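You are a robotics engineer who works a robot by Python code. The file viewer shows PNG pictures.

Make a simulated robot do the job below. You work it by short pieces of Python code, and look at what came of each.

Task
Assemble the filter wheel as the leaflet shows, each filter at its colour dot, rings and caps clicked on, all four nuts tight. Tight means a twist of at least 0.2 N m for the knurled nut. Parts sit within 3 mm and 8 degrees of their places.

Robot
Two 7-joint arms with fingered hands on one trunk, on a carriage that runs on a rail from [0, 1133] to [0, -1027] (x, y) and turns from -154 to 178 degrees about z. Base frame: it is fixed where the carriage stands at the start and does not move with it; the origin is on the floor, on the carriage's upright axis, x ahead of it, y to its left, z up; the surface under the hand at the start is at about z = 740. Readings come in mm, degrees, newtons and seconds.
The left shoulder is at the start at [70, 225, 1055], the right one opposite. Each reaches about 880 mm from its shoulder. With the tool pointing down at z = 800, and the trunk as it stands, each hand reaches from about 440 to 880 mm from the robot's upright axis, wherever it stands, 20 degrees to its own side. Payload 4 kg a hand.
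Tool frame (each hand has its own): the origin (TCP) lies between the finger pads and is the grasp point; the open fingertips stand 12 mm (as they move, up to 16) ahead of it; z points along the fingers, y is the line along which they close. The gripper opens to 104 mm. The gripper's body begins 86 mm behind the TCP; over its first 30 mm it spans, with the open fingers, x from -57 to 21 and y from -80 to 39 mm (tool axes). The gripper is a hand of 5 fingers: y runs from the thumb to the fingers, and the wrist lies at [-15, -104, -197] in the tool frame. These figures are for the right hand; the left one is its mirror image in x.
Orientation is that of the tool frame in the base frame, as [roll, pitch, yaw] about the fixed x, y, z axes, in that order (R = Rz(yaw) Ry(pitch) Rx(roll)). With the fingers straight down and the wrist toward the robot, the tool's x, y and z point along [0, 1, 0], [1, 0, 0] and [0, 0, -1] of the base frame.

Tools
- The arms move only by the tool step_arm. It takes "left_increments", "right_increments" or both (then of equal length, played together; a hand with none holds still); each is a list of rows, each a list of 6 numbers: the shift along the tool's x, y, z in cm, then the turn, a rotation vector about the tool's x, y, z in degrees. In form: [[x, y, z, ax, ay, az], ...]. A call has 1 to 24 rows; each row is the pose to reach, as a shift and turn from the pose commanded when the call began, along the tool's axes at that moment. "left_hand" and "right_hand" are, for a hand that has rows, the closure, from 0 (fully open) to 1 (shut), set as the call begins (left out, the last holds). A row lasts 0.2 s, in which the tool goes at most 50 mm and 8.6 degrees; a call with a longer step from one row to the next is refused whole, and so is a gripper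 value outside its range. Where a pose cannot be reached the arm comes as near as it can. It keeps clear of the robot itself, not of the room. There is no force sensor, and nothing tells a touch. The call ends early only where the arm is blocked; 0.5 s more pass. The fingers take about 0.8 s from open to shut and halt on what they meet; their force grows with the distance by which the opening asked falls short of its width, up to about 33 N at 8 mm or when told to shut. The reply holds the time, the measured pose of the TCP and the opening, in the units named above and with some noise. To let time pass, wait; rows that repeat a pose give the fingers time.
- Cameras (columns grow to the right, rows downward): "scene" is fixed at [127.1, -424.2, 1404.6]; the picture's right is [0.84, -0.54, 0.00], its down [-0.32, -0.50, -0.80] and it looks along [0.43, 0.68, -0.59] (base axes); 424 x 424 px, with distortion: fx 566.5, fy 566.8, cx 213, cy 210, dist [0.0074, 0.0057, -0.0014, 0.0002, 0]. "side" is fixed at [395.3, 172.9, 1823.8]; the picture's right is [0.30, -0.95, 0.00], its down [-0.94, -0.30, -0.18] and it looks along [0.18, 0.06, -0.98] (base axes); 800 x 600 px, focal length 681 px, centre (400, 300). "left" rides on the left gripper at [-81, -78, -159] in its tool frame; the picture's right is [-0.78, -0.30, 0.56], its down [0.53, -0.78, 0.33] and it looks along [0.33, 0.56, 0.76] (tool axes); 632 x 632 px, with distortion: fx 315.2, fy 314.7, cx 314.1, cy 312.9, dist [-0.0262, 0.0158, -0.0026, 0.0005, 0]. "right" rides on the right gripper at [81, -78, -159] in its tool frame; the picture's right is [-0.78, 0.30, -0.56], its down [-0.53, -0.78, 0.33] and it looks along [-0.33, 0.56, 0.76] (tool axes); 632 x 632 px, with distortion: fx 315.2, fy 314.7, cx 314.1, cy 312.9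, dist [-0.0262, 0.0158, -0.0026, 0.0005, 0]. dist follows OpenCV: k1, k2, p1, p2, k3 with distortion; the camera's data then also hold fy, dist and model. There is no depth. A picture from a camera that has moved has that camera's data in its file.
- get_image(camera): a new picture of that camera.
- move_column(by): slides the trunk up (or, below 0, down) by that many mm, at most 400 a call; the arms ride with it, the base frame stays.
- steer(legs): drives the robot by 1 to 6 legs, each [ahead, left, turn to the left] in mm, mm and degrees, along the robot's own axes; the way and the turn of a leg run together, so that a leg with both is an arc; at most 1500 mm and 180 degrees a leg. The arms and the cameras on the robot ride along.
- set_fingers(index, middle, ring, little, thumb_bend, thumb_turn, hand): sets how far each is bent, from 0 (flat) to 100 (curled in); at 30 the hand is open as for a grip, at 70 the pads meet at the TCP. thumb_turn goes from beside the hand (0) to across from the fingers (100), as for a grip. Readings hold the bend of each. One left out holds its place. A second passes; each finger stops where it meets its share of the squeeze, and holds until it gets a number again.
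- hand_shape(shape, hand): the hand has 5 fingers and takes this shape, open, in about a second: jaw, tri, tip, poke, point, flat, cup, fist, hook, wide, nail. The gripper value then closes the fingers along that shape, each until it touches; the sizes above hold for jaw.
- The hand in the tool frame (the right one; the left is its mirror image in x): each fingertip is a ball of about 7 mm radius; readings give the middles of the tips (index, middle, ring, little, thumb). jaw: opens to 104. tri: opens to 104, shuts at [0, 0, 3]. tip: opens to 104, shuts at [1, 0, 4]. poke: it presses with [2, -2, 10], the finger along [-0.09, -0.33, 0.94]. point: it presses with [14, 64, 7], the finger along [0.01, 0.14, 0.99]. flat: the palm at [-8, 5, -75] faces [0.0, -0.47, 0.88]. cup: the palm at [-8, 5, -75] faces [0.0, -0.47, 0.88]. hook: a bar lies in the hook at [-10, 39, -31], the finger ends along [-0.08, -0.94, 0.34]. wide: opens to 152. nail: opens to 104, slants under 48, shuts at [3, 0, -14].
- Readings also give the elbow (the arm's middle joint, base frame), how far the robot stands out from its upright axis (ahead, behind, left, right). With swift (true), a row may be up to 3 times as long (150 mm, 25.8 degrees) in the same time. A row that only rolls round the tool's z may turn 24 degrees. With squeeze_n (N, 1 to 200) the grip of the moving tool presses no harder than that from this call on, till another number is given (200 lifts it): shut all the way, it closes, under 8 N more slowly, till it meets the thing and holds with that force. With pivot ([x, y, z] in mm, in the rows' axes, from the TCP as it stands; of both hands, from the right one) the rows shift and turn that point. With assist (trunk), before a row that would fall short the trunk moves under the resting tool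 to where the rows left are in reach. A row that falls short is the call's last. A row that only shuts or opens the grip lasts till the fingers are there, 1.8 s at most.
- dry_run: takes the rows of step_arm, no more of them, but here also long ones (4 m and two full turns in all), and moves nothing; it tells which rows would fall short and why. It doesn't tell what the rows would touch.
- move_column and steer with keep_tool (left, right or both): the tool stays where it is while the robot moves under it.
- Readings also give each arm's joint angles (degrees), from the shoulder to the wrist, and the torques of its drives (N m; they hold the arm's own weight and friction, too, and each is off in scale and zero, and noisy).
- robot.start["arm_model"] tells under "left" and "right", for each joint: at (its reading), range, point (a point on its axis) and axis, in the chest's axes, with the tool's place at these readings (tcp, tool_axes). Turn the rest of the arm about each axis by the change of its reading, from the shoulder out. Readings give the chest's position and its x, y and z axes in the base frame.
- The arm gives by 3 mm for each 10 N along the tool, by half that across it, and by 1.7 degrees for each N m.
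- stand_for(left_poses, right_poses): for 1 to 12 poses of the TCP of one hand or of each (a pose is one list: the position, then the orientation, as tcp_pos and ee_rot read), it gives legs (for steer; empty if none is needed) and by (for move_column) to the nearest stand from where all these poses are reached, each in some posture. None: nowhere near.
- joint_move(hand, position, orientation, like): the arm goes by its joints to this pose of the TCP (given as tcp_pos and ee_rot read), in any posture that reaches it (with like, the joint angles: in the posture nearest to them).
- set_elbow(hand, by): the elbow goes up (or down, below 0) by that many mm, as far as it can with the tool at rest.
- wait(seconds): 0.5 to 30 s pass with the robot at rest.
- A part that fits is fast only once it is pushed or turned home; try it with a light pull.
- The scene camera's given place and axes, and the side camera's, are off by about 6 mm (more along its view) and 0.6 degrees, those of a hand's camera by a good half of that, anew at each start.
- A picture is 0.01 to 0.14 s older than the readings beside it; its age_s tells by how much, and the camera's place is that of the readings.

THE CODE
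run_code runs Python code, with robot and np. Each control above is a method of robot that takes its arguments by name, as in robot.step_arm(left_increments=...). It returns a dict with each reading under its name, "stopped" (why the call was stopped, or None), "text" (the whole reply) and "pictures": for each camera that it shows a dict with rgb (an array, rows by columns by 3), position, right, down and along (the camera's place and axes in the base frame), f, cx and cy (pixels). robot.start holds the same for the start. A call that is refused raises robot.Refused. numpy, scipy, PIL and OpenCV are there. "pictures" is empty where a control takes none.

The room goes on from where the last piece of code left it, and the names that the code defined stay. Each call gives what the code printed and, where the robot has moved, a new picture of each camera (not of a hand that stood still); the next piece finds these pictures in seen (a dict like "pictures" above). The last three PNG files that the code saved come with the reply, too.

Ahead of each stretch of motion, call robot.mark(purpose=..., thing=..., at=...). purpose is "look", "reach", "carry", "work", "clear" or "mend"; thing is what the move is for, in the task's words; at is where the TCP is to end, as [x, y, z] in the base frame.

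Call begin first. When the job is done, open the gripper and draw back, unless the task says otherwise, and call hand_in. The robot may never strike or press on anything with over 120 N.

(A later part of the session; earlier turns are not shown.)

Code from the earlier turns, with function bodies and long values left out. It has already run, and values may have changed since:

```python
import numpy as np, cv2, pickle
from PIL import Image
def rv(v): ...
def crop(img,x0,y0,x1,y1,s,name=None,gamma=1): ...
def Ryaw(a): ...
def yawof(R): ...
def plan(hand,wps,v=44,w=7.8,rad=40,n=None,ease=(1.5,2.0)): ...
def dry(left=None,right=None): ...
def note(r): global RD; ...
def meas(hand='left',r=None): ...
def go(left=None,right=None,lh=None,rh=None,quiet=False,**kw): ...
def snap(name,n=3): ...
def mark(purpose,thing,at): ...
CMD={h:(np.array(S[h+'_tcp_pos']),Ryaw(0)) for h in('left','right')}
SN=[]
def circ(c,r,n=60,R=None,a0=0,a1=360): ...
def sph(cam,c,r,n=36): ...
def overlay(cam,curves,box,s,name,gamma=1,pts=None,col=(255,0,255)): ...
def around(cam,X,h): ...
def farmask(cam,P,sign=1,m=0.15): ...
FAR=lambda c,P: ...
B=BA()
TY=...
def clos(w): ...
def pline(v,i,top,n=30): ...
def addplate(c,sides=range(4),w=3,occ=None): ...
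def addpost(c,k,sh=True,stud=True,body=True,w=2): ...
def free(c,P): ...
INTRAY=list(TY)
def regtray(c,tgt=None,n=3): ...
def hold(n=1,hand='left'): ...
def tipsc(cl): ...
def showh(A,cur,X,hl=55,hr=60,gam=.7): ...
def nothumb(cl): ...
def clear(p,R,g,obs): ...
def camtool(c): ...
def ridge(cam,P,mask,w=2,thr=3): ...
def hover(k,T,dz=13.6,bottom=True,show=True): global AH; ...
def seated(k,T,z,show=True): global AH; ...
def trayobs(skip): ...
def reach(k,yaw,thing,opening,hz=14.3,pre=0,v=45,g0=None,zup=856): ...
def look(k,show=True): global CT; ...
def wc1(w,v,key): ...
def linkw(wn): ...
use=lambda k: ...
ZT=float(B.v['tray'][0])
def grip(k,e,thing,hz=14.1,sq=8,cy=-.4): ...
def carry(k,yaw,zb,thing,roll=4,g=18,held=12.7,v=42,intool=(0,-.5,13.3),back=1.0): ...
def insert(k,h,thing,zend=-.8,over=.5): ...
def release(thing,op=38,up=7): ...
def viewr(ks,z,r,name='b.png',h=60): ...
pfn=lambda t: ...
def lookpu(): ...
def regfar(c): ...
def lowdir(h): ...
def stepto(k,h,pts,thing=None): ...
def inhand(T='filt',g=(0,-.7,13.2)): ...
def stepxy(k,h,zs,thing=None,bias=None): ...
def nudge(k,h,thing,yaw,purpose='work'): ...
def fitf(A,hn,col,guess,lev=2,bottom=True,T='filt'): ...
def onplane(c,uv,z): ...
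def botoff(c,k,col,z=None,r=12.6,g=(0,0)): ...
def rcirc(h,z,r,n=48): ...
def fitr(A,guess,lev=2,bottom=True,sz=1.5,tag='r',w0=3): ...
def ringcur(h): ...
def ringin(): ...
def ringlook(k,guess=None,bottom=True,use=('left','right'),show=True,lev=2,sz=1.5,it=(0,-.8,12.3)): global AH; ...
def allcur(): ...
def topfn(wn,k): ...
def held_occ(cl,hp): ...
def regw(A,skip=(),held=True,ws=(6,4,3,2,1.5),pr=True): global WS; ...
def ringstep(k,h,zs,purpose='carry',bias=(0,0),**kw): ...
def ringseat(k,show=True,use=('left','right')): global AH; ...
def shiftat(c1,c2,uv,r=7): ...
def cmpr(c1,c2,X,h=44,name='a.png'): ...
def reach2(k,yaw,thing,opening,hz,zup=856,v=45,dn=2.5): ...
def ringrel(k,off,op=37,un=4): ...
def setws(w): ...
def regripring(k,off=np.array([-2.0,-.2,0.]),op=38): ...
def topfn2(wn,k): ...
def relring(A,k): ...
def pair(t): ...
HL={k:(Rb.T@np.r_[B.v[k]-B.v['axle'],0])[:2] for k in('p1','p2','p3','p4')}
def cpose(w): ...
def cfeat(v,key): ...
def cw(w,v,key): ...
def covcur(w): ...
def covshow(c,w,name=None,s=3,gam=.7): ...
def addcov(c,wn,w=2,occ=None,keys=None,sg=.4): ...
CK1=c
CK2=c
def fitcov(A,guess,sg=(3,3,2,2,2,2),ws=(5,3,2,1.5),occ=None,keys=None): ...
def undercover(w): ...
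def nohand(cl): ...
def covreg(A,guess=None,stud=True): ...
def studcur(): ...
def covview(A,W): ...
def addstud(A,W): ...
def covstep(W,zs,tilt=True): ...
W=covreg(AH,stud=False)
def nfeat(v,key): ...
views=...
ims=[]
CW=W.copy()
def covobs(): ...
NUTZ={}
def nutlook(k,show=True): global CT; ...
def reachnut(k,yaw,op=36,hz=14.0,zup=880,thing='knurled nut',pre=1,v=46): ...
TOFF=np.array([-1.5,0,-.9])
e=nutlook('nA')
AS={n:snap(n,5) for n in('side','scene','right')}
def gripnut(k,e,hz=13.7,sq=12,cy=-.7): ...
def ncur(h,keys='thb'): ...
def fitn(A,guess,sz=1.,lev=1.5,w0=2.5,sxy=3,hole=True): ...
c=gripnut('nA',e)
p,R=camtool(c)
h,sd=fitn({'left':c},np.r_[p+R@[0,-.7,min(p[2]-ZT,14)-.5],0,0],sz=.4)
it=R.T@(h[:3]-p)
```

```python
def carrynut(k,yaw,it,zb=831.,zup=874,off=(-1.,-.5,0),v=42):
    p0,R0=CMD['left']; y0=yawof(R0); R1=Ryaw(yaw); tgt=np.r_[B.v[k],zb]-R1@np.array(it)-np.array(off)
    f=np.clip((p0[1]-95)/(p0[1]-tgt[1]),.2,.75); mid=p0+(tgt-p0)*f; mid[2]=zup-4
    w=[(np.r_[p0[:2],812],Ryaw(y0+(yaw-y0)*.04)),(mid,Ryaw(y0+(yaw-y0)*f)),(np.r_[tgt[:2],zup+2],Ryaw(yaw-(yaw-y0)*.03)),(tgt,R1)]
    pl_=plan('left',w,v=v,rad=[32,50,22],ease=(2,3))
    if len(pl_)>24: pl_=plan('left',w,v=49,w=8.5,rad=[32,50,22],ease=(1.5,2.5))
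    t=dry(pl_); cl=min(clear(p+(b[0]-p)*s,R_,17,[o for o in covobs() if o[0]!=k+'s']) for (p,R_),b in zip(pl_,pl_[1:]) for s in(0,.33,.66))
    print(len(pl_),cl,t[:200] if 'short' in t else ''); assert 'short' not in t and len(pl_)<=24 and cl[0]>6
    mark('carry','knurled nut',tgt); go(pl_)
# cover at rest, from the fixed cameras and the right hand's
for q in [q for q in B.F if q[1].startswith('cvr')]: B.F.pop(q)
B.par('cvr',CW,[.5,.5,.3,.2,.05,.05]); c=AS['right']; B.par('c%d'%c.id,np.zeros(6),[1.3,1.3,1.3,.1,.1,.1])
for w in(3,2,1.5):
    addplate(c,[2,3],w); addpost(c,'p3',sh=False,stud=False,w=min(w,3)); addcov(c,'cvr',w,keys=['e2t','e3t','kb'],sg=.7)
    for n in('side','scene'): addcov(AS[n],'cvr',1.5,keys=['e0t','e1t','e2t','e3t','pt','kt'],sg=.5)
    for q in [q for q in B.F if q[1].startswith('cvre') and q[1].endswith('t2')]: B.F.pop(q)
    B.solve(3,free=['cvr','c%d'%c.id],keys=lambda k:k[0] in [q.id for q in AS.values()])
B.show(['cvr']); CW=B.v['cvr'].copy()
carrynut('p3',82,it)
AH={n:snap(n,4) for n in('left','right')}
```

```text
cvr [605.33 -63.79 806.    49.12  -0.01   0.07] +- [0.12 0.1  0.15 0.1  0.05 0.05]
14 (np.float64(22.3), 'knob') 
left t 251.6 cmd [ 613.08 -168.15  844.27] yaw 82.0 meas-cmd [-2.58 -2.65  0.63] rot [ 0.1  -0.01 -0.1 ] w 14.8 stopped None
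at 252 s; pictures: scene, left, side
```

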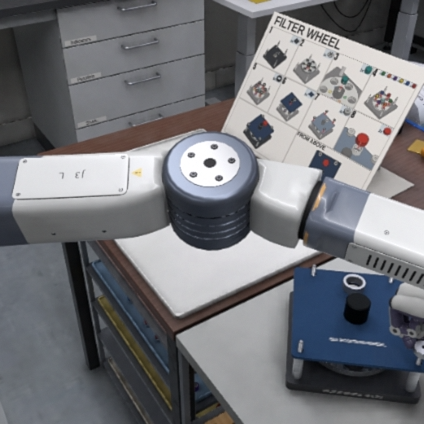

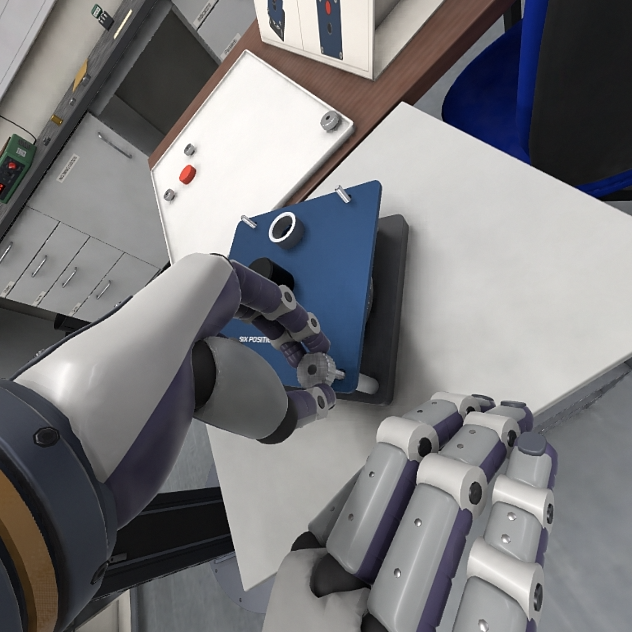

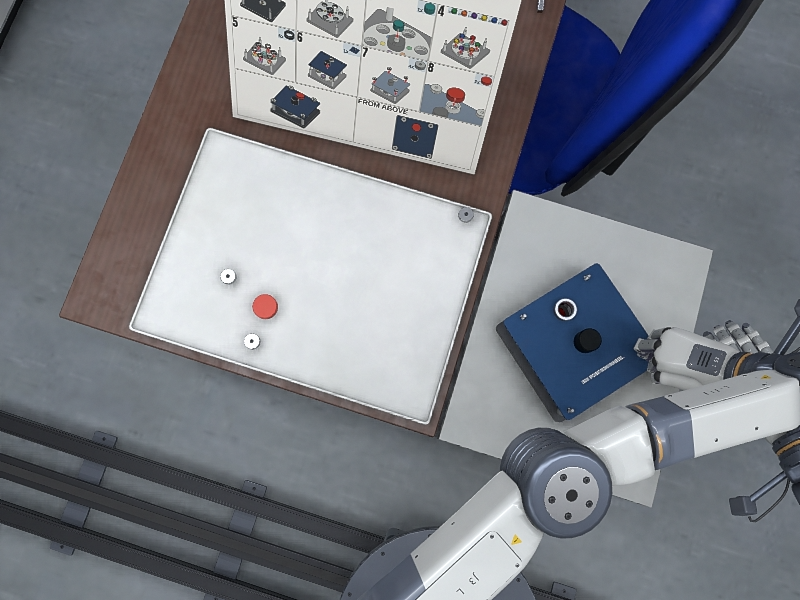

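```python
def regcov(A,k=None,ws=(6,4,2.5,1.5),pr=True,nutz=None):
    ids=[c.id for c in A.values()]; cl=A['left']
    for q in [q for q in B.F if q[0] in ids]: B.F.pop(q)
    for c in A.values(): B.par('c%d'%c.id,np.zeros(6),[1.5,1.5,1.5,.12,.12,.12])
    uc=undercover(CW)
    for w in ws:
        p,R=camtool(cl); m=nothumb(cl); nh=nohand(cl); blob=[(p+R@[0,0,6],17.)]+[(np.r_[B.v[j],z-5],15.) for j,z in NUTZ.items()]
        def occ(c,P):
            d=P-c.p; L=np.linalg.norm(d,axis=1); d=d/L[:,None]; ok=m(c,P)&nh(c,P)
            for q,r in blob:
                t=d@(q-c.p); ok&=~((np.linalg.norm(c.p+d*t[:,None]-q,axis=1)<r)&(t<L+10))
            return ok
        for n,c in A.items():
            if n=='left':
                addcov(c,'cvr',w,occ=occ,keys=['e0t','e1t','e2t','e3t']+(['pt','pi','kt','kb'] if w<5 else []))
                addplate(c,range(4),w,occ=lambda c,P:uc(c,P)&free(c,P)&occ(c,P))
                if w<3:
                    for j in HL:
                        if j not in NUTZ: 
                            c_=B.setc(c); X=np.linspace(np.r_[B.v[j],811],np.r_[B.v[j],825],8); d=X-c.p; d/=np.linalg.norm(d,axis=1,keepdims=True); s=np.cross(d,[0,0,1.]); s/=np.linalg.norm(s,axis=1,keepdims=True)
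                            for sd_ in(1,-1): B.edge('st%s%d'%(j,sd_),c,[j],lambda v,j=j,X=X-np.r_[B.v[j],0]+sd_*3.0*s:X+np.r_[v[j],0],closed=False,w=w,thr=8,sg=.5,mask=lambda c,P:free(c,P)&occ(c,P),minn=3)
            else:
                addplate(c,[2,3],w); addpost(c,'p3',sh=False,stud=False,w=min(w,3)); addcov(c,'cvr',min(w,3),occ=occ,keys=['e2t','e3t','kb'],sg=.6)
        for q in [q for q in B.F if q[1].startswith('cvre') and q[1].endswith('t2')]: B.F.pop(q)
        B.solve(3,free=['c%d'%i for i in ids],keys=lambda k:k[0] in ids)
    p,R=camtool(cl)
    if pr: print('true-cmd',p-cl.rd['cmd']['left'][0],'sd',B.sd['c%d'%cl.id][:3],'res',[round(float(np.median(np.abs(np.concatenate([f[1](B.v) for q,f in B.F.items() if q[0]==i])))),2) for i in ids])
    return p,R
def studw(k): return [circ(np.r_[B.v[k],z],3,20) for z in(810.4,818,826)]
def nutview(A,k,h,hl=34,hr=40): showh(A,ncur(h,'thbn')+studw(k),h[:3]+[0,0,2],hl,hr,.7)
p,R=regcov(AH,'p3')
h,sd=fitn(AH,np.r_[p+R@it,0,0]); print('nut off',h[:2]-B.v['p3'],'bottom %.2f'%h[2],h[3:],sd,'in tool',R.T@(h[:3]-p))
nutview(AH,'p3',h); overlay(B.setc(AH['left']),covcur(CW)+studcur()+[pline(B.v,i,t) for i in range(4) for t in(0,1)],(210,160,430,420),4,'b.png',.7);
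```

```text
true-cmd [-2.2  -4.57  1.11] sd [0.32 0.48 0.23] res [0.44, 0.46]
nut off [-1.82 -2.97] bottom 830.69 [-0.86  1.09] [0.26 0.27 0.2  0.97 0.91] in tool [ 0.4  -0.84 14.69]
at 252 s; pictures: a.png, b.png
```

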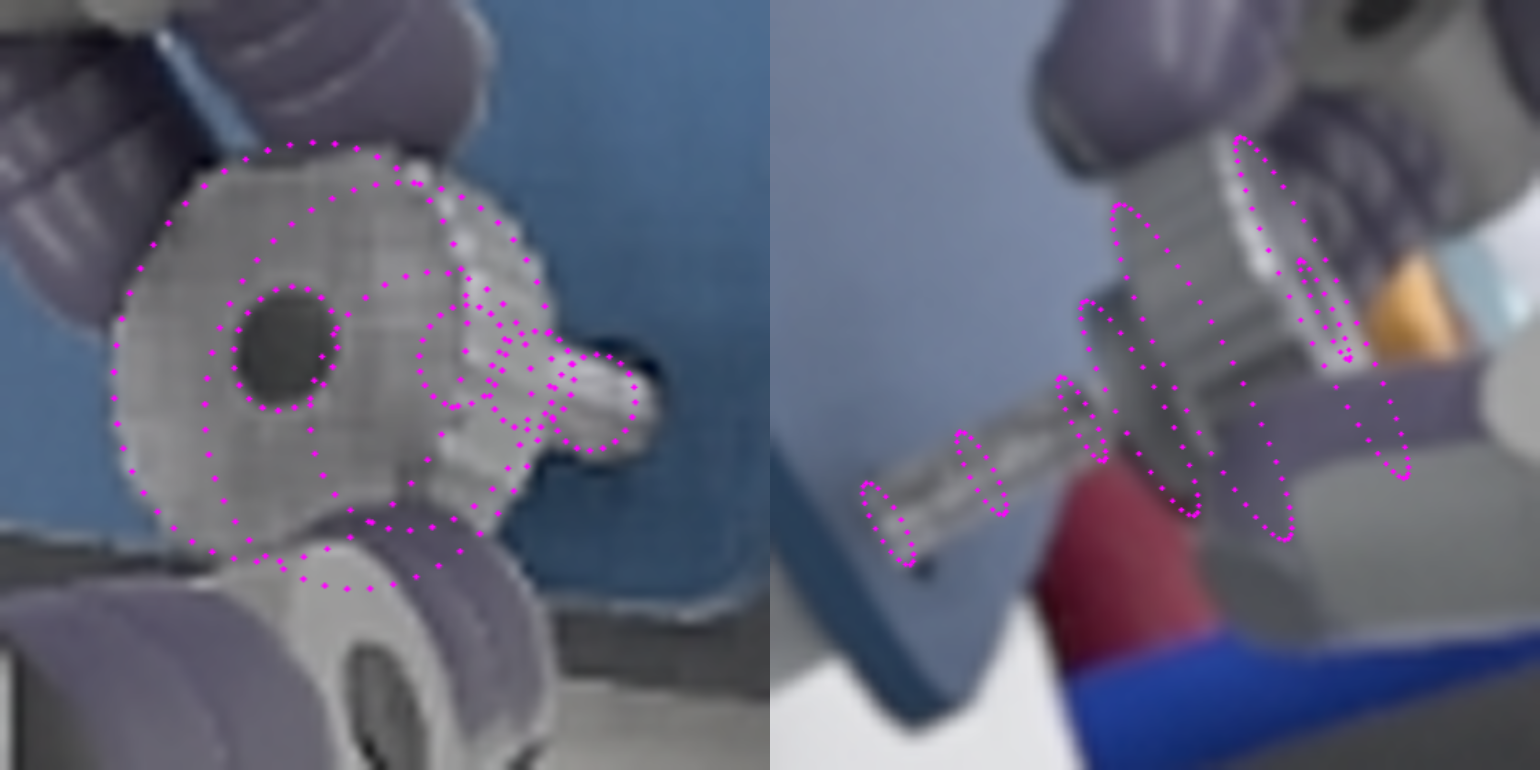

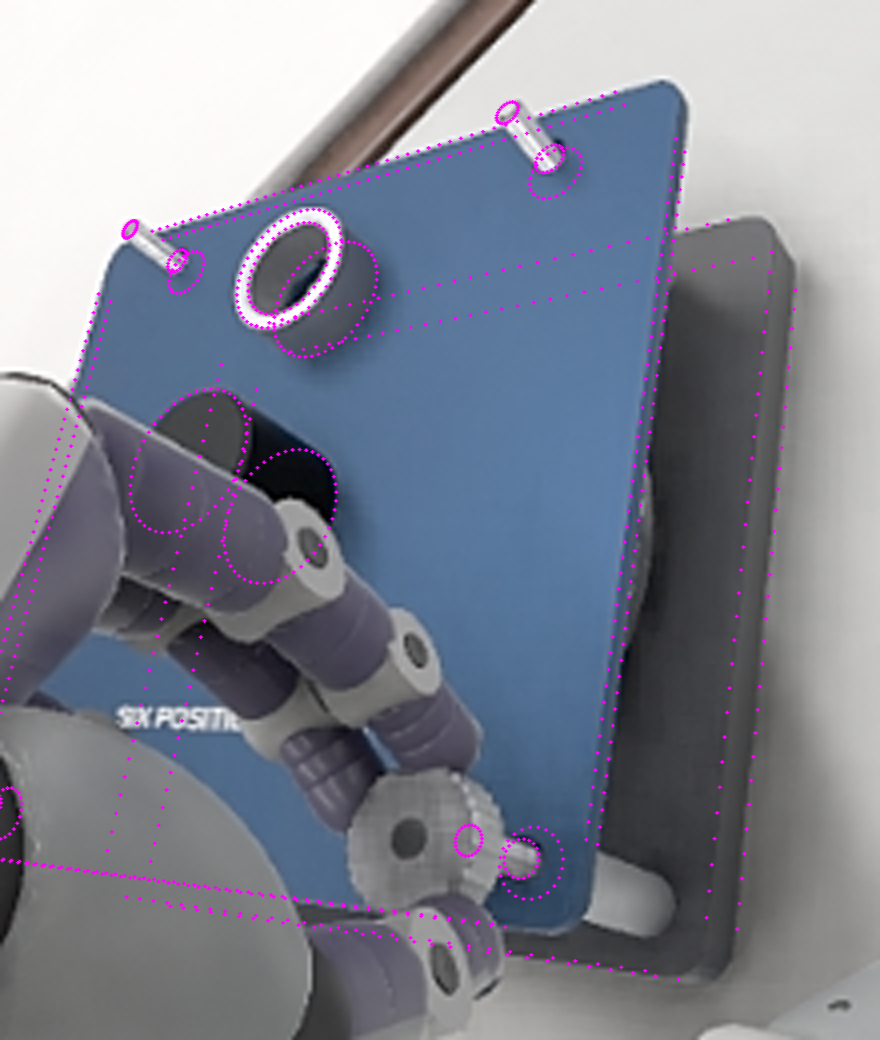

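```python
c=B.setc(AH['right']); b=[int(v) for v in around(c,h[:3]+[0,0,2],36)]; print(b)
a=crop(c.rgb,*b,14,None,.8).astype(float); a=np.clip((a-50)*1.8,0,255).astype(np.uint8).copy()
for x in range(0,73,6): cv2.line(a,(x*14,0),(x*14,8),(255,255,0)); cv2.line(a,(0,x*14),(8,x*14),(255,255,0))
Image.fromarray(a).save('a.png')
```

```text
[236, 164, 308, 236]
at 252 s; pictures: a.png
```

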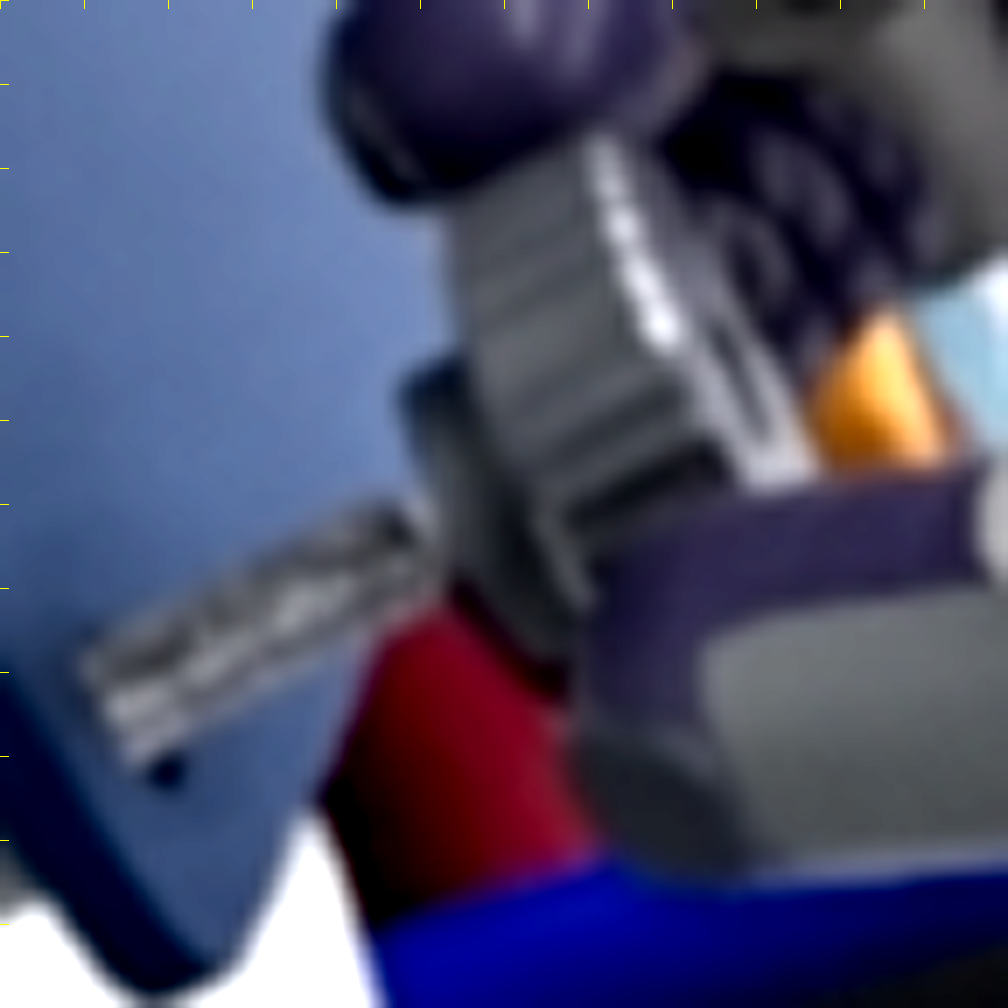

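```python
B.v['nutG'][4]=7.0
def nutstep(k,h,zs,purpose='carry',**kw):
    p0,R0=CMD['left']; assert np.linalg.norm(h[:2]-B.v[k])<6 and 805<h[2]<836
    P=[(p0+np.r_[B.v[k],z]-h[:3],R0) for z in zs]; mark(purpose,'knurled nut',P[-1][0]); return go(P,**kw)
h[:2]=B.v['p3']+[-2.1,-2.55]
nutstep('p3',h,[829.5,828.0])
AH={n:snap(n,4) for n in('left','right')}
p,R=regcov(AH,'p3')
h,sd=fitn(AH,np.r_[p+R@[0,-1.2,14],0,0]); print('nut off',h[:2]-B.v['p3'],'bottom %.2f'%h[2],h[3:],sd,'in tool',R.T@(h[:3]-p))
nutview(AH,'p3',h)
```

```text
left t 252.4 cmd [ 615.18 -165.6   841.58] yaw 82.0 meas-cmd [-1.58 -1.8  -0.28] rot [-0.   0.  -0.1] w 14.8 stopped None
true-cmd [-1.38 -2.52  0.53] sd [0.32 0.49 0.24] res [0.43, 0.37]
nut off [1.37 1.26] bottom 828.12 [-1.21  0.92] [0.26 0.29 0.22 1.02 0.91] in tool [ 0.11 -1.17 13.99]
at 252 s; pictures: scene, left, side, a.png
```

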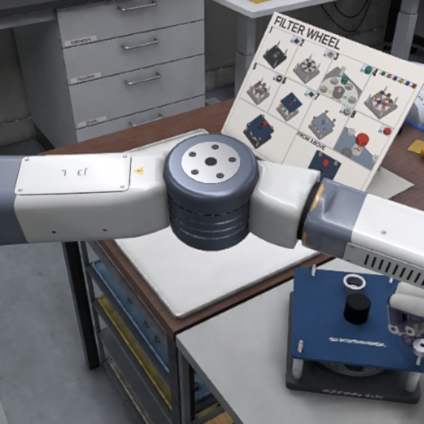

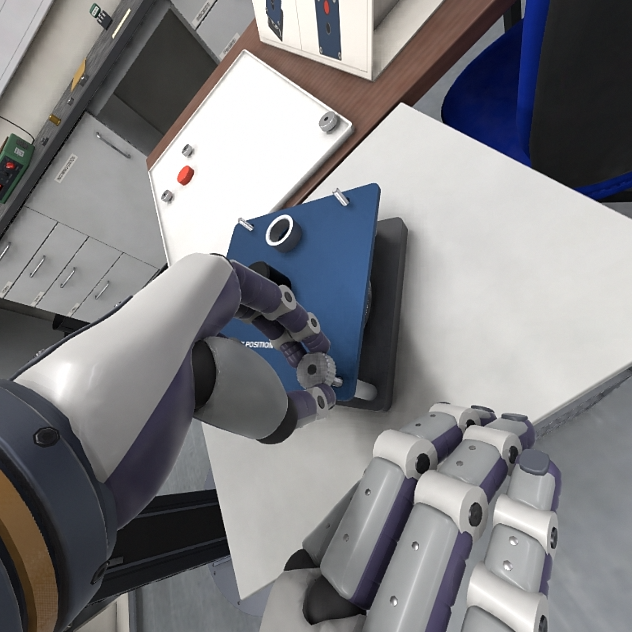

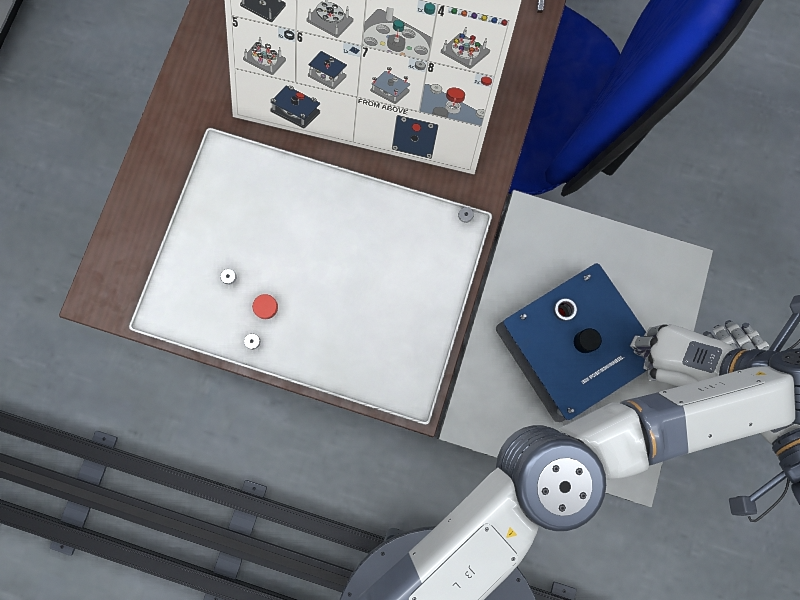

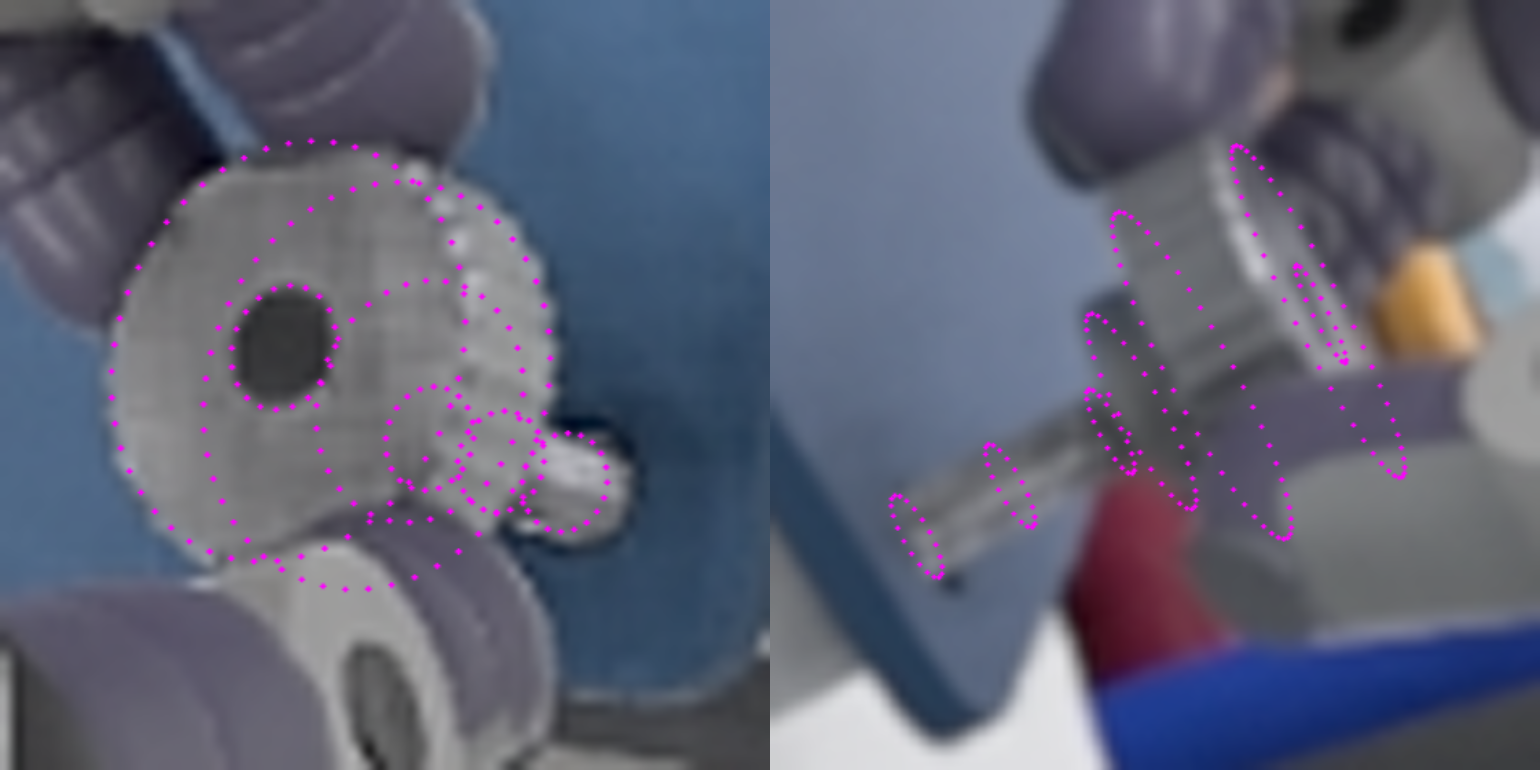

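```python
h[:2]=B.v['p3']+[1.1,1.45]
nutstep('p3',h,[827.9,826.3,824.5])
def nutsee(k,it,show=True,use=('left','right'),**kw):
    global AH
    AH={n:snap(n,4) for n in('left','right')}; p,R=regcov(AH,k)
    h,sd=fitn({n:AH[n] for n in use},np.r_[p+R@np.array(it),0,0],**kw); print('nut off',h[:2]-B.v[k],'bottom %.2f'%h[2],h[3:],sd,'in tool',R.T@(h[:3]-p),'tool z %.2f'%p[2])
    if show: nutview(AH,k,h)
    return h
h=nutsee('p3',[0,-1.2,14]); print(RD['left_joint torques'])
```

```text
left t 253.3 cmd [ 614.08 -167.05  837.96] yaw 82.0 meas-cmd [-1.48 -0.55  0.34] rot [-0.   0.  -0.1] w 14.6 stopped None
true-cmd [-1.5  -2.61 -0.06] sd [0.31 0.49 0.22] res [0.49, 0.32]
nut off [ 0.25 -0.22] bottom 823.76 [-0.91  0.1 ] [0.31 0.29 0.26 1.09 1.04] in tool [ 0.02 -1.09 14.14] tool z 837.90
[19.12, 0.69, 2.46, -2.12, -0.69, -0.76, 0.02]
at 253 s; pictures: scene, left, side, a.png
```

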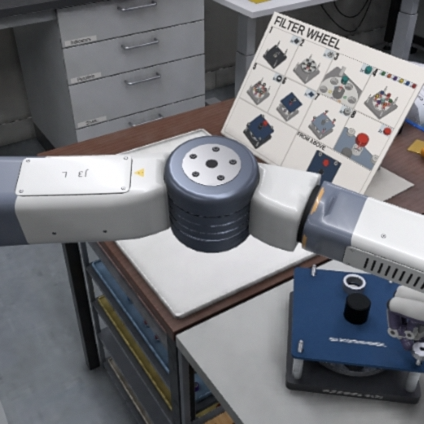

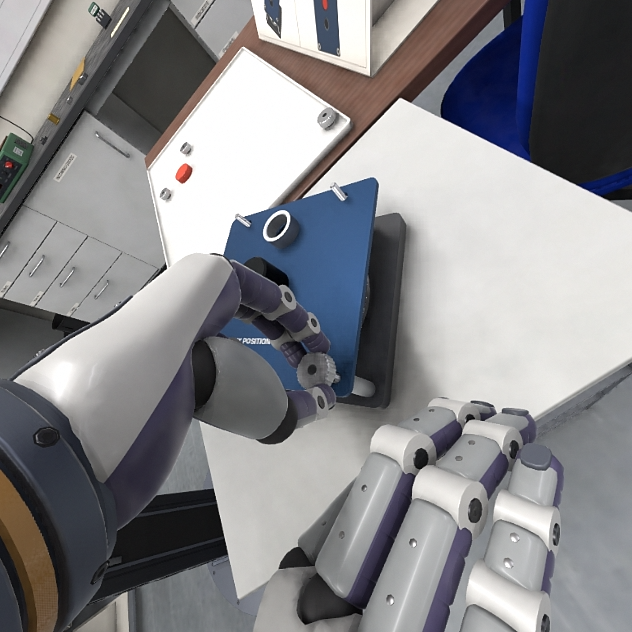

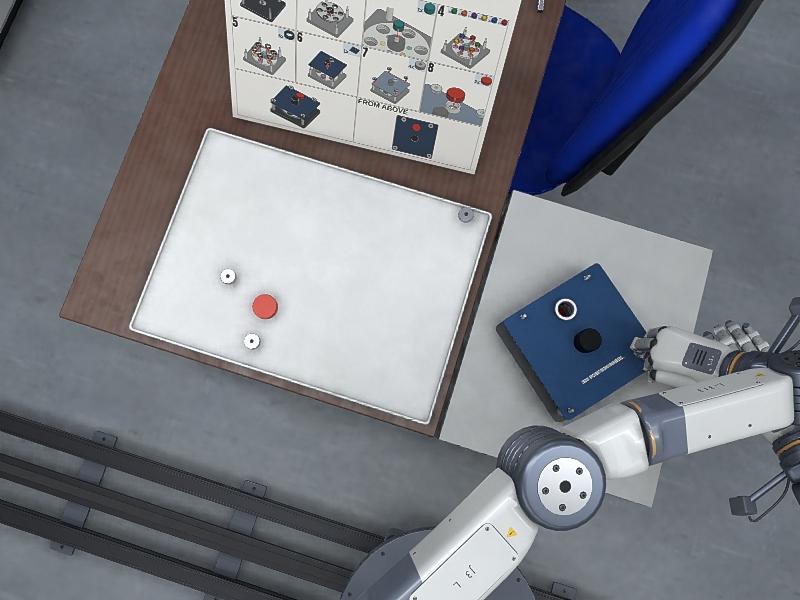

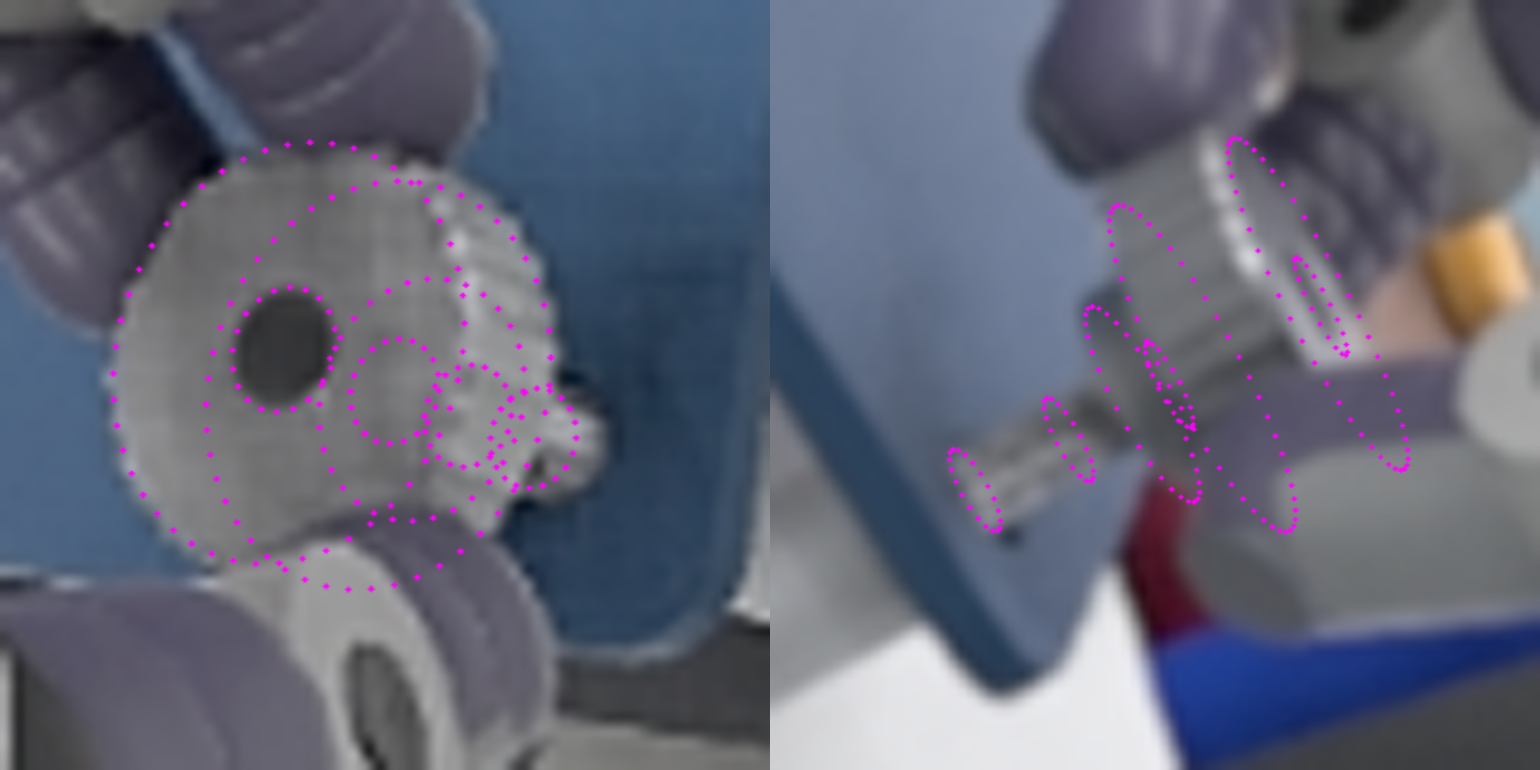

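```python
p0,R0=CMD['left']; mark('carry','knurled nut',p0-[0,0,5])
go([(p0-[0,0,2.5],R0),(p0-[0,0,5],R0)])
h=nutsee('p3',[0,-1.2,14]); print(RD['left_joint torques'])
```

```text
left t 254.2 cmd [ 614.08 -167.05  832.96] yaw 82.0 meas-cmd [-1.58 -1.75 -0.46] rot [-0.  0.  0.] w 15.4 stopped None
true-cmd [-1.44 -2.51 -0.3 ] sd [0.31 0.48 0.23] res [0.49, 0.31]
nut off [ 0.35 -0.71] bottom 818.71 [-1.63  1.6 ] [0.27 0.27 0.21 0.95 0.93] in tool [-0.12 -1.68 13.95] tool z 832.66
[19.59, 0.66, 2.38, -1.86, -0.77, -0.62, 0.08]
at 254 s; pictures: scene, left, side, a.png
```

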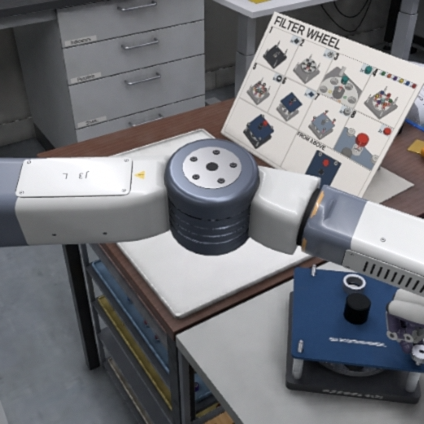

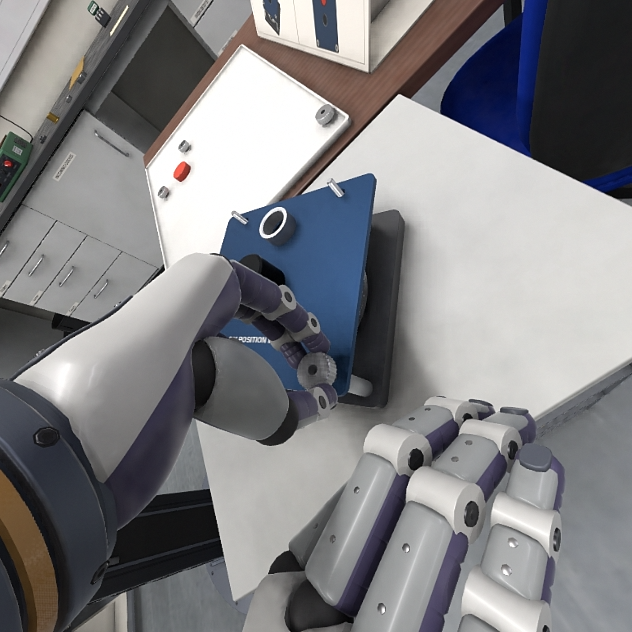

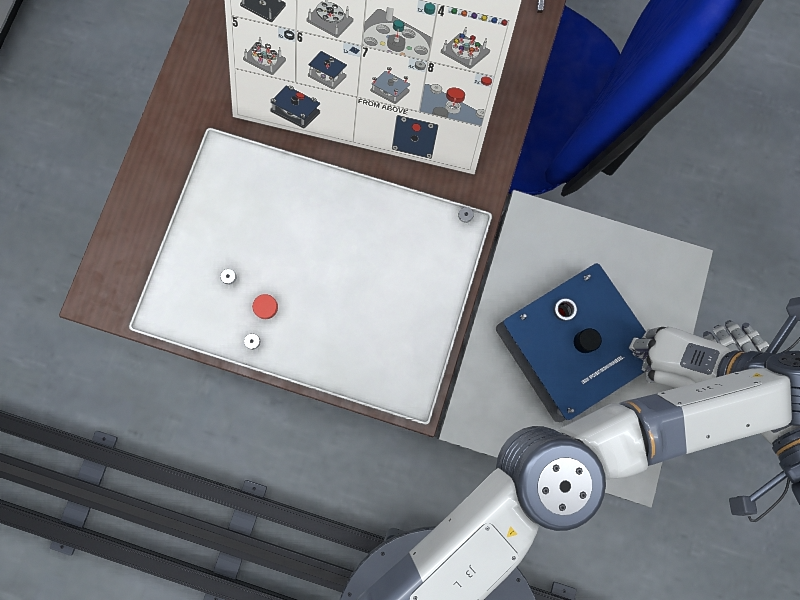

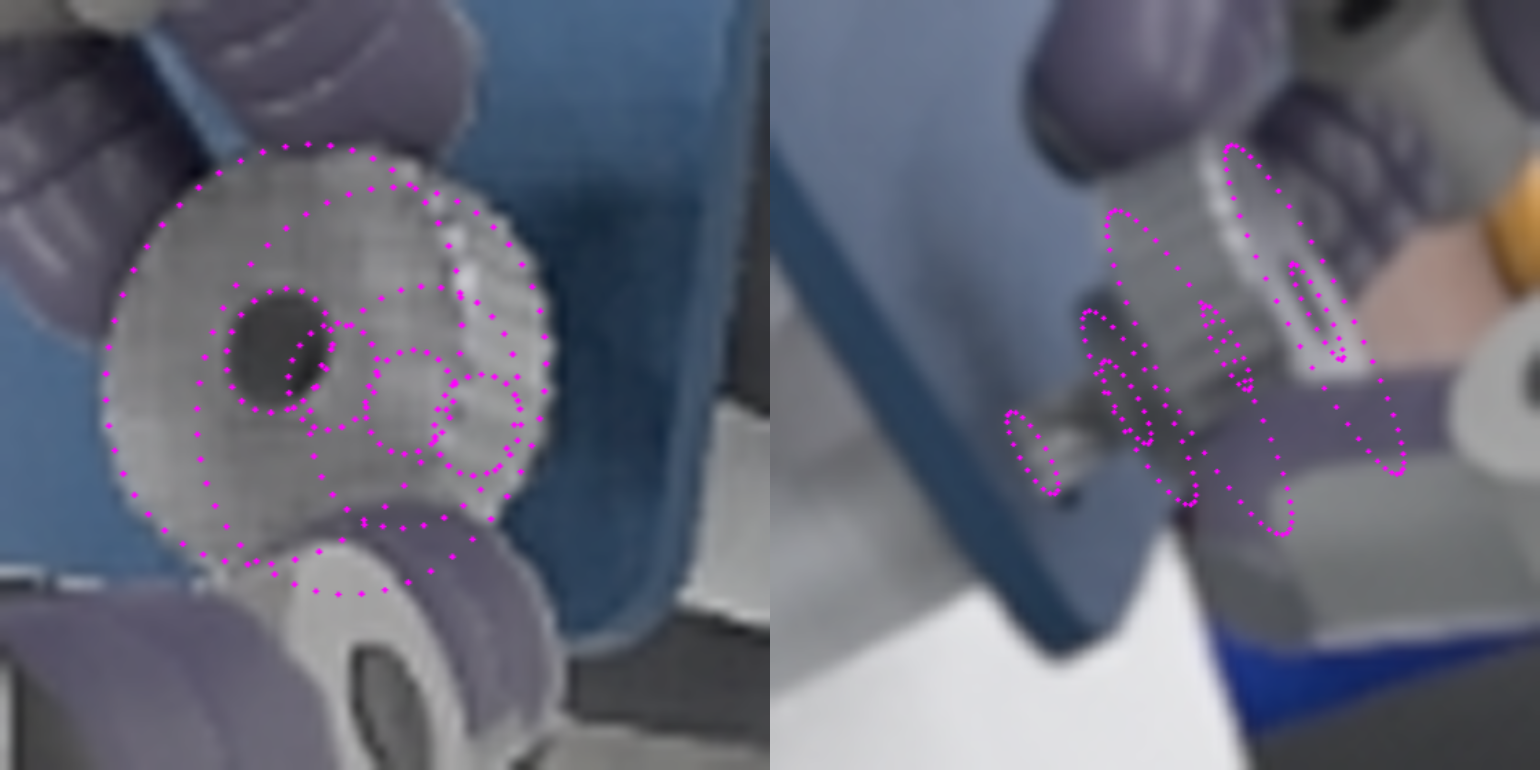

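```python
p0,R0=CMD['left']; mark('carry','knurled nut',p0-[0,0,5.5])
go([(p0-[0,0,2.7],R0),(p0-[0,0,5.5],R0)])
h=nutsee('p3',[0,-1.4,13.7]); print(RD['left_joint torques'])
```

```text
left t 254.8 cmd [ 614.08 -167.05  827.46] yaw 82.0 meas-cmd [-1.88 -2.75  0.84] rot [ 0.1  -0.01 -0.1 ] w 15.6 stopped None
true-cmd [-1.49 -2.82  0.47] sd [0.29 0.47 0.24] res [0.45, 0.32]
nut off [ 0.18 -1.33] bottom 814.30 [-1.23  0.43] [0.27 0.27 0.23 0.92 0.93] in tool [-0.02 -2.   13.62] tool z 827.92
[19.62, 2.48, 2.19, -2.18, -0.99, -0.68, 0.14]
at 255 s; pictures: scene, left, side, a.png
```

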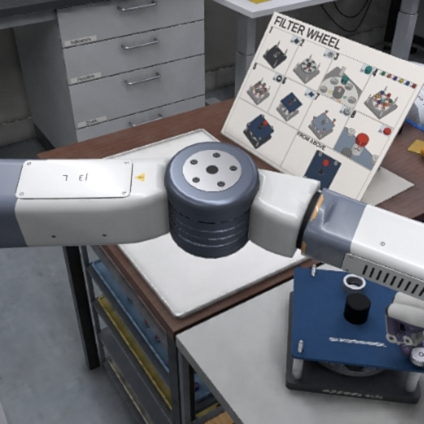

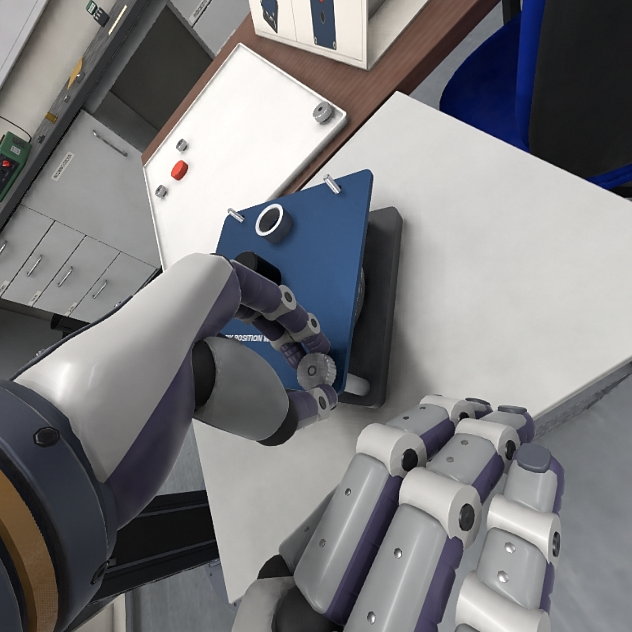

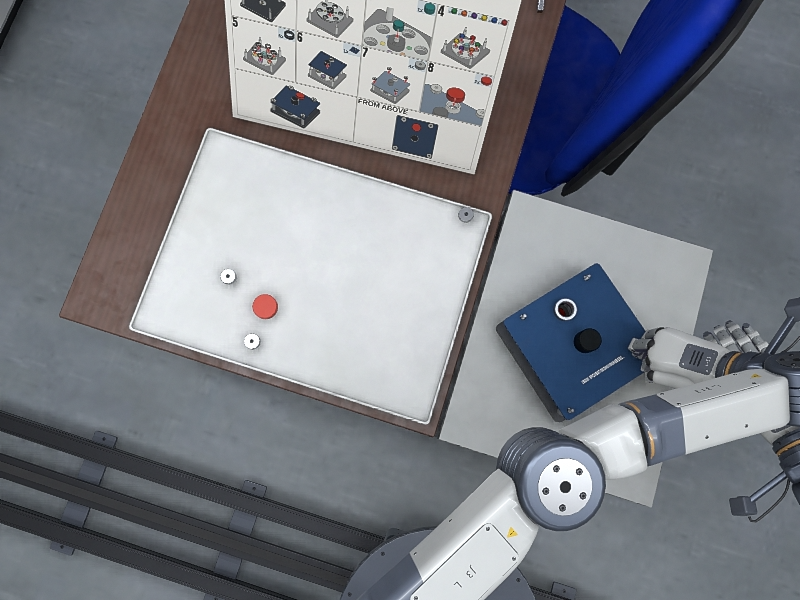

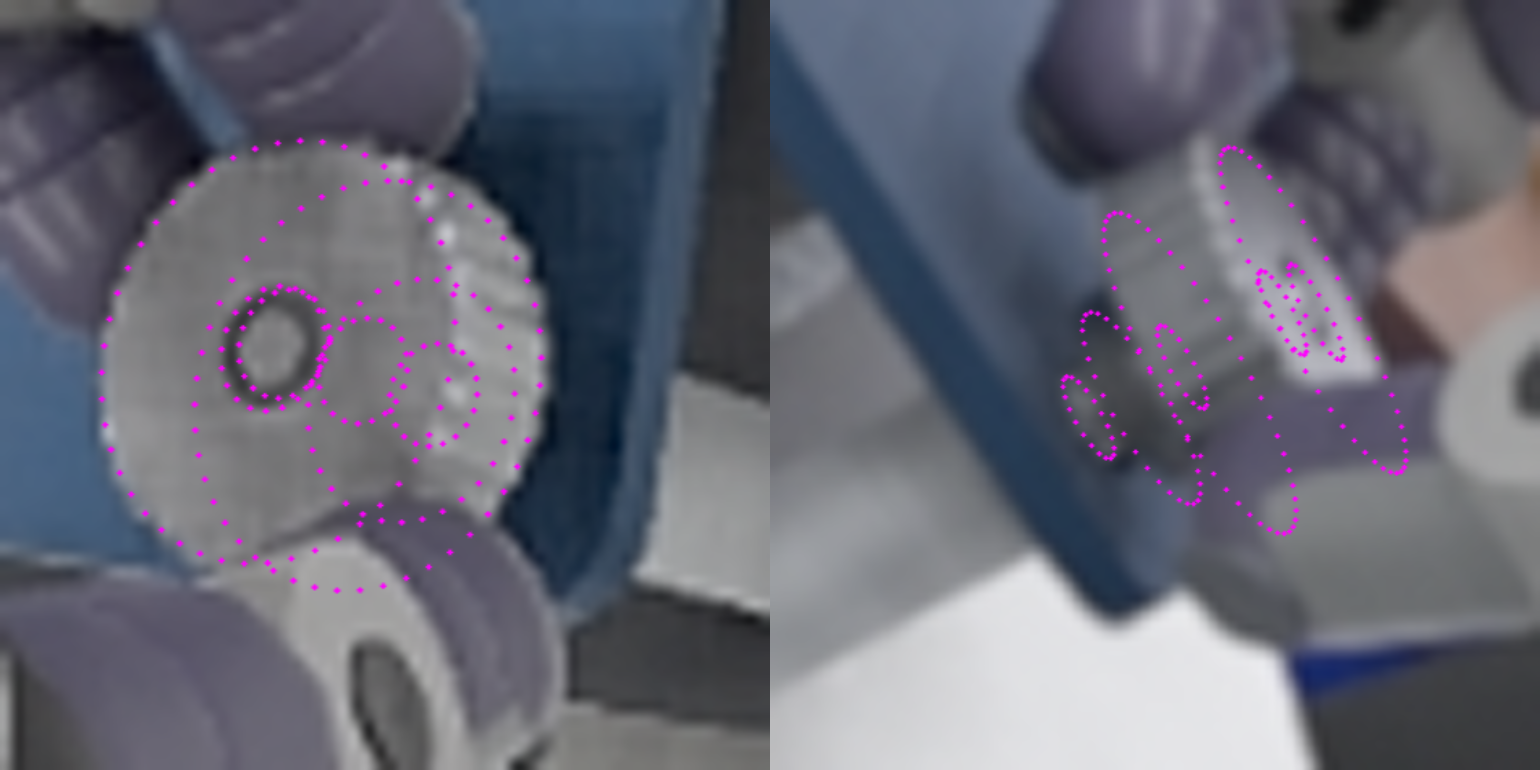

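```python
r=robot.get_image(camera='side'); print([k for k in r.keys()]); print(r['text'][:700])
print(robot.start['arm_model']['left'])
```

```text
['stopped', 'text', 'taken', 'pictures']
taken
{'at': [59.22, 57.72, -8.01, 110.69, 65.98, -115.03, 23.98], 'range': [[-66.0, 170.0], [-23.0, 147.0], [-147.0, 147.0], [2.0, 144.0], [-164.0, 164.0], [-115.0, 115.0], [-172.0, 172.0]], 'point': [[70.0, 155.0, 0.0], [70.0, 225.0, 0.0], [116.8, 311.2, -27.9], [238.2, 510.9, -77.1], [292.7, 488.5, 9.0], [381.2, 408.4, 190.9], [414.3, 408.4, 147.0]], 'axis': [[0.0, -1.0, 0.0], [0.5117, 0.0, 0.8591], [-0.4589, -0.8454, 0.2733], [0.6479, -0.5289, -0.5481], [-0.4066, 0.3683, -0.836], [-0.3246, -0.9137, -0.2446], [-0.6018, 0.0, 0.7987]], 'slides': [False, False, False, False, False, False, False], 'tcp': [485.6, 393.4, -6.4], 'tool_axes': [[0.0, 1.0, 0.0], [1.0, 0.0, -0.0001], [-0.0001, 0.0, -1.0]]}
at 255 s; pictures: none, as the robot has not moved
```

```python
def stroke(k,y1,dz,it,offs,w=12.,purpose='work',ease=(1.5,2.),dxy=(0,0),**kw):
    """turn from the present yaw to y1 about the stud; offs: [(yaw,dx,dy)] true-cmd table; blends in from the present command"""
    p0,R0=CMD['left']; y0=yawof(R0); L=abs(y1-y0)/w; N=1
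    prof=lambda N:np.minimum(1,np.minimum((np.arange(N)+.5)/ease[0],(N-np.arange(N)-.5)/ease[1]))
    while prof(N).sum()<L: N+=1
    u=np.cumsum(prof(N)); u/=u[-1]; T=np.array(sorted(offs))
    f=lambda y:B.v[k]+np.array(dxy)-(Ryaw(y)@np.r_[it[:2],0])[:2]-np.array([np.interp(y,T[:,0],T[:,1]),np.interp(y,T[:,0],T[:,2])])
    e0=p0[:2]-f(y0); assert np.linalg.norm(e0)<4.5,e0
    P=[(np.r_[f(y0+(y1-y0)*s)+e0*max(0,1-3*s),p0[2]+(dz(s) if callable(dz) else dz*s)],Ryaw(y0+(y1-y0)*s)) for s in u]
    t=dry(P); assert 'short' not in t,t
    mark(purpose,'knurled nut',P[-1][0]); return go(P,**kw)
OF={'p3':[(82,-1.5,-2.5),(35,-1.5,-1.0),(-50,-1.9,-.4),(-120,-1.9,0)]}
try: stroke('p3',-108,lambda s:-.6*min(1,5*s)-1.0*s,[0,-1.3],OF['p3'])
except robot.Refused as ex: print('refused',ex)
h=nutsee('p3',[0,-1.4,13.7]); print(RD['left_joint torques'],RD['left_joint angles'],RD['left_fingertips'])
```

```text
Traceback (most recent call last):
  File "code188", line 13, in <module>
    try: stroke('p3',-108,lambda s:-.6*min(1,5*s)-1.0*s,[0,-1.3],OF['p3'])
         ~~~~~~^^^^^^^^^^^^^^^^^^^^^^^^^^^^^^^^^^^^^^^^^^^^^^^^^^^^^^^^^^^
  File "code188", line 10, in stroke
    t=dry(P); assert 'short' not in t,t
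                     ^^^^^^^^^^^^^^^^
AssertionError: left hand would fall short: row 17, 18 (row 17: the arm would meet the robot's body; short by 0.0 mm and 169.0 degrees; another posture of the arm reaches the last pose; with assist the robot looks for a place from which the rows are in reach)
left fingertips at the last pose, as now bent (base frame): [[600.0, -182.0, 822.0], [617.0, -188.0, 822.0], [637.0, -176.0, 892.0], [649.0, -178.0, 896.0], [618.0, -154.0, 823.0]]
at 255 s; pictures: scene, side
```

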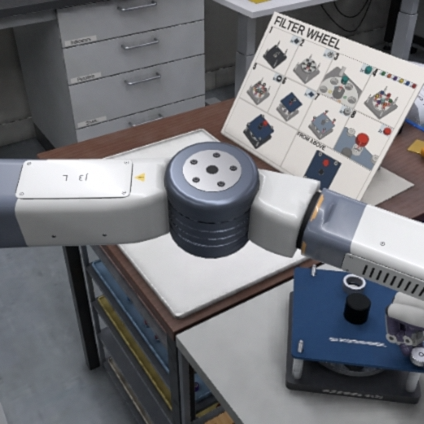

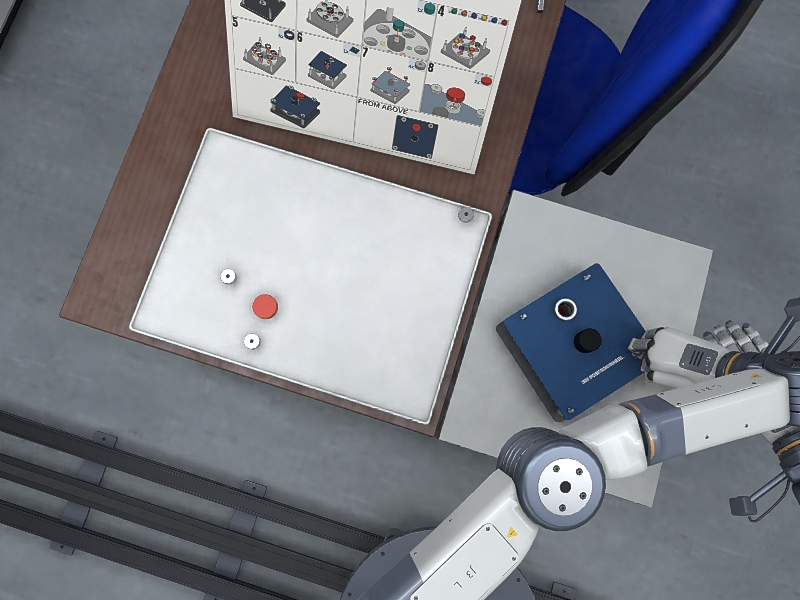

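```python
try: stroke('p3',-94,lambda s:-.6*min(1,5*s)-1.0*s,[0,-1.3],OF['p3'])
except robot.Refused as ex: print('refused',ex)
h=nutsee('p3',[0,-1.4,13.7]); print(RD['left_joint torques'],RD['left_joint angles'],RD['left_fingertips'])
```

```text
left t 258.7 cmd [ 614.02 -171.67  825.86] yaw -94.0 meas-cmd [-1.12 -0.33  1.44] rot [-0.1   0.01 -0.1 ] w 14.3 stopped None
true-cmd [-1.44 -0.55  0.93] sd [0.17 0.28 0.17] res [0.36, 0.24]
nut off [ 0.41 -0.26] bottom 813.40 [0.29 0.58] [0.25 0.28 0.3  1.07 0.92] in tool [-0.06 -1.53 13.37] tool z 826.79
[18.94, -0.2, 6.34, 0.4, 0.41, 0.56, -0.06] [83.7, 16.0, -84.4, 64.0, 107.9, -62.4, -44.4] [[-9.1, 12.4, 3.9], [8.9, 13.4, 4.4], [25.1, -4.3, -66.1], [36.8, -6.6, -70.0], [0.5, -19.3, 2.8]]
at 259 s; pictures: scene, left, side, a.png
```

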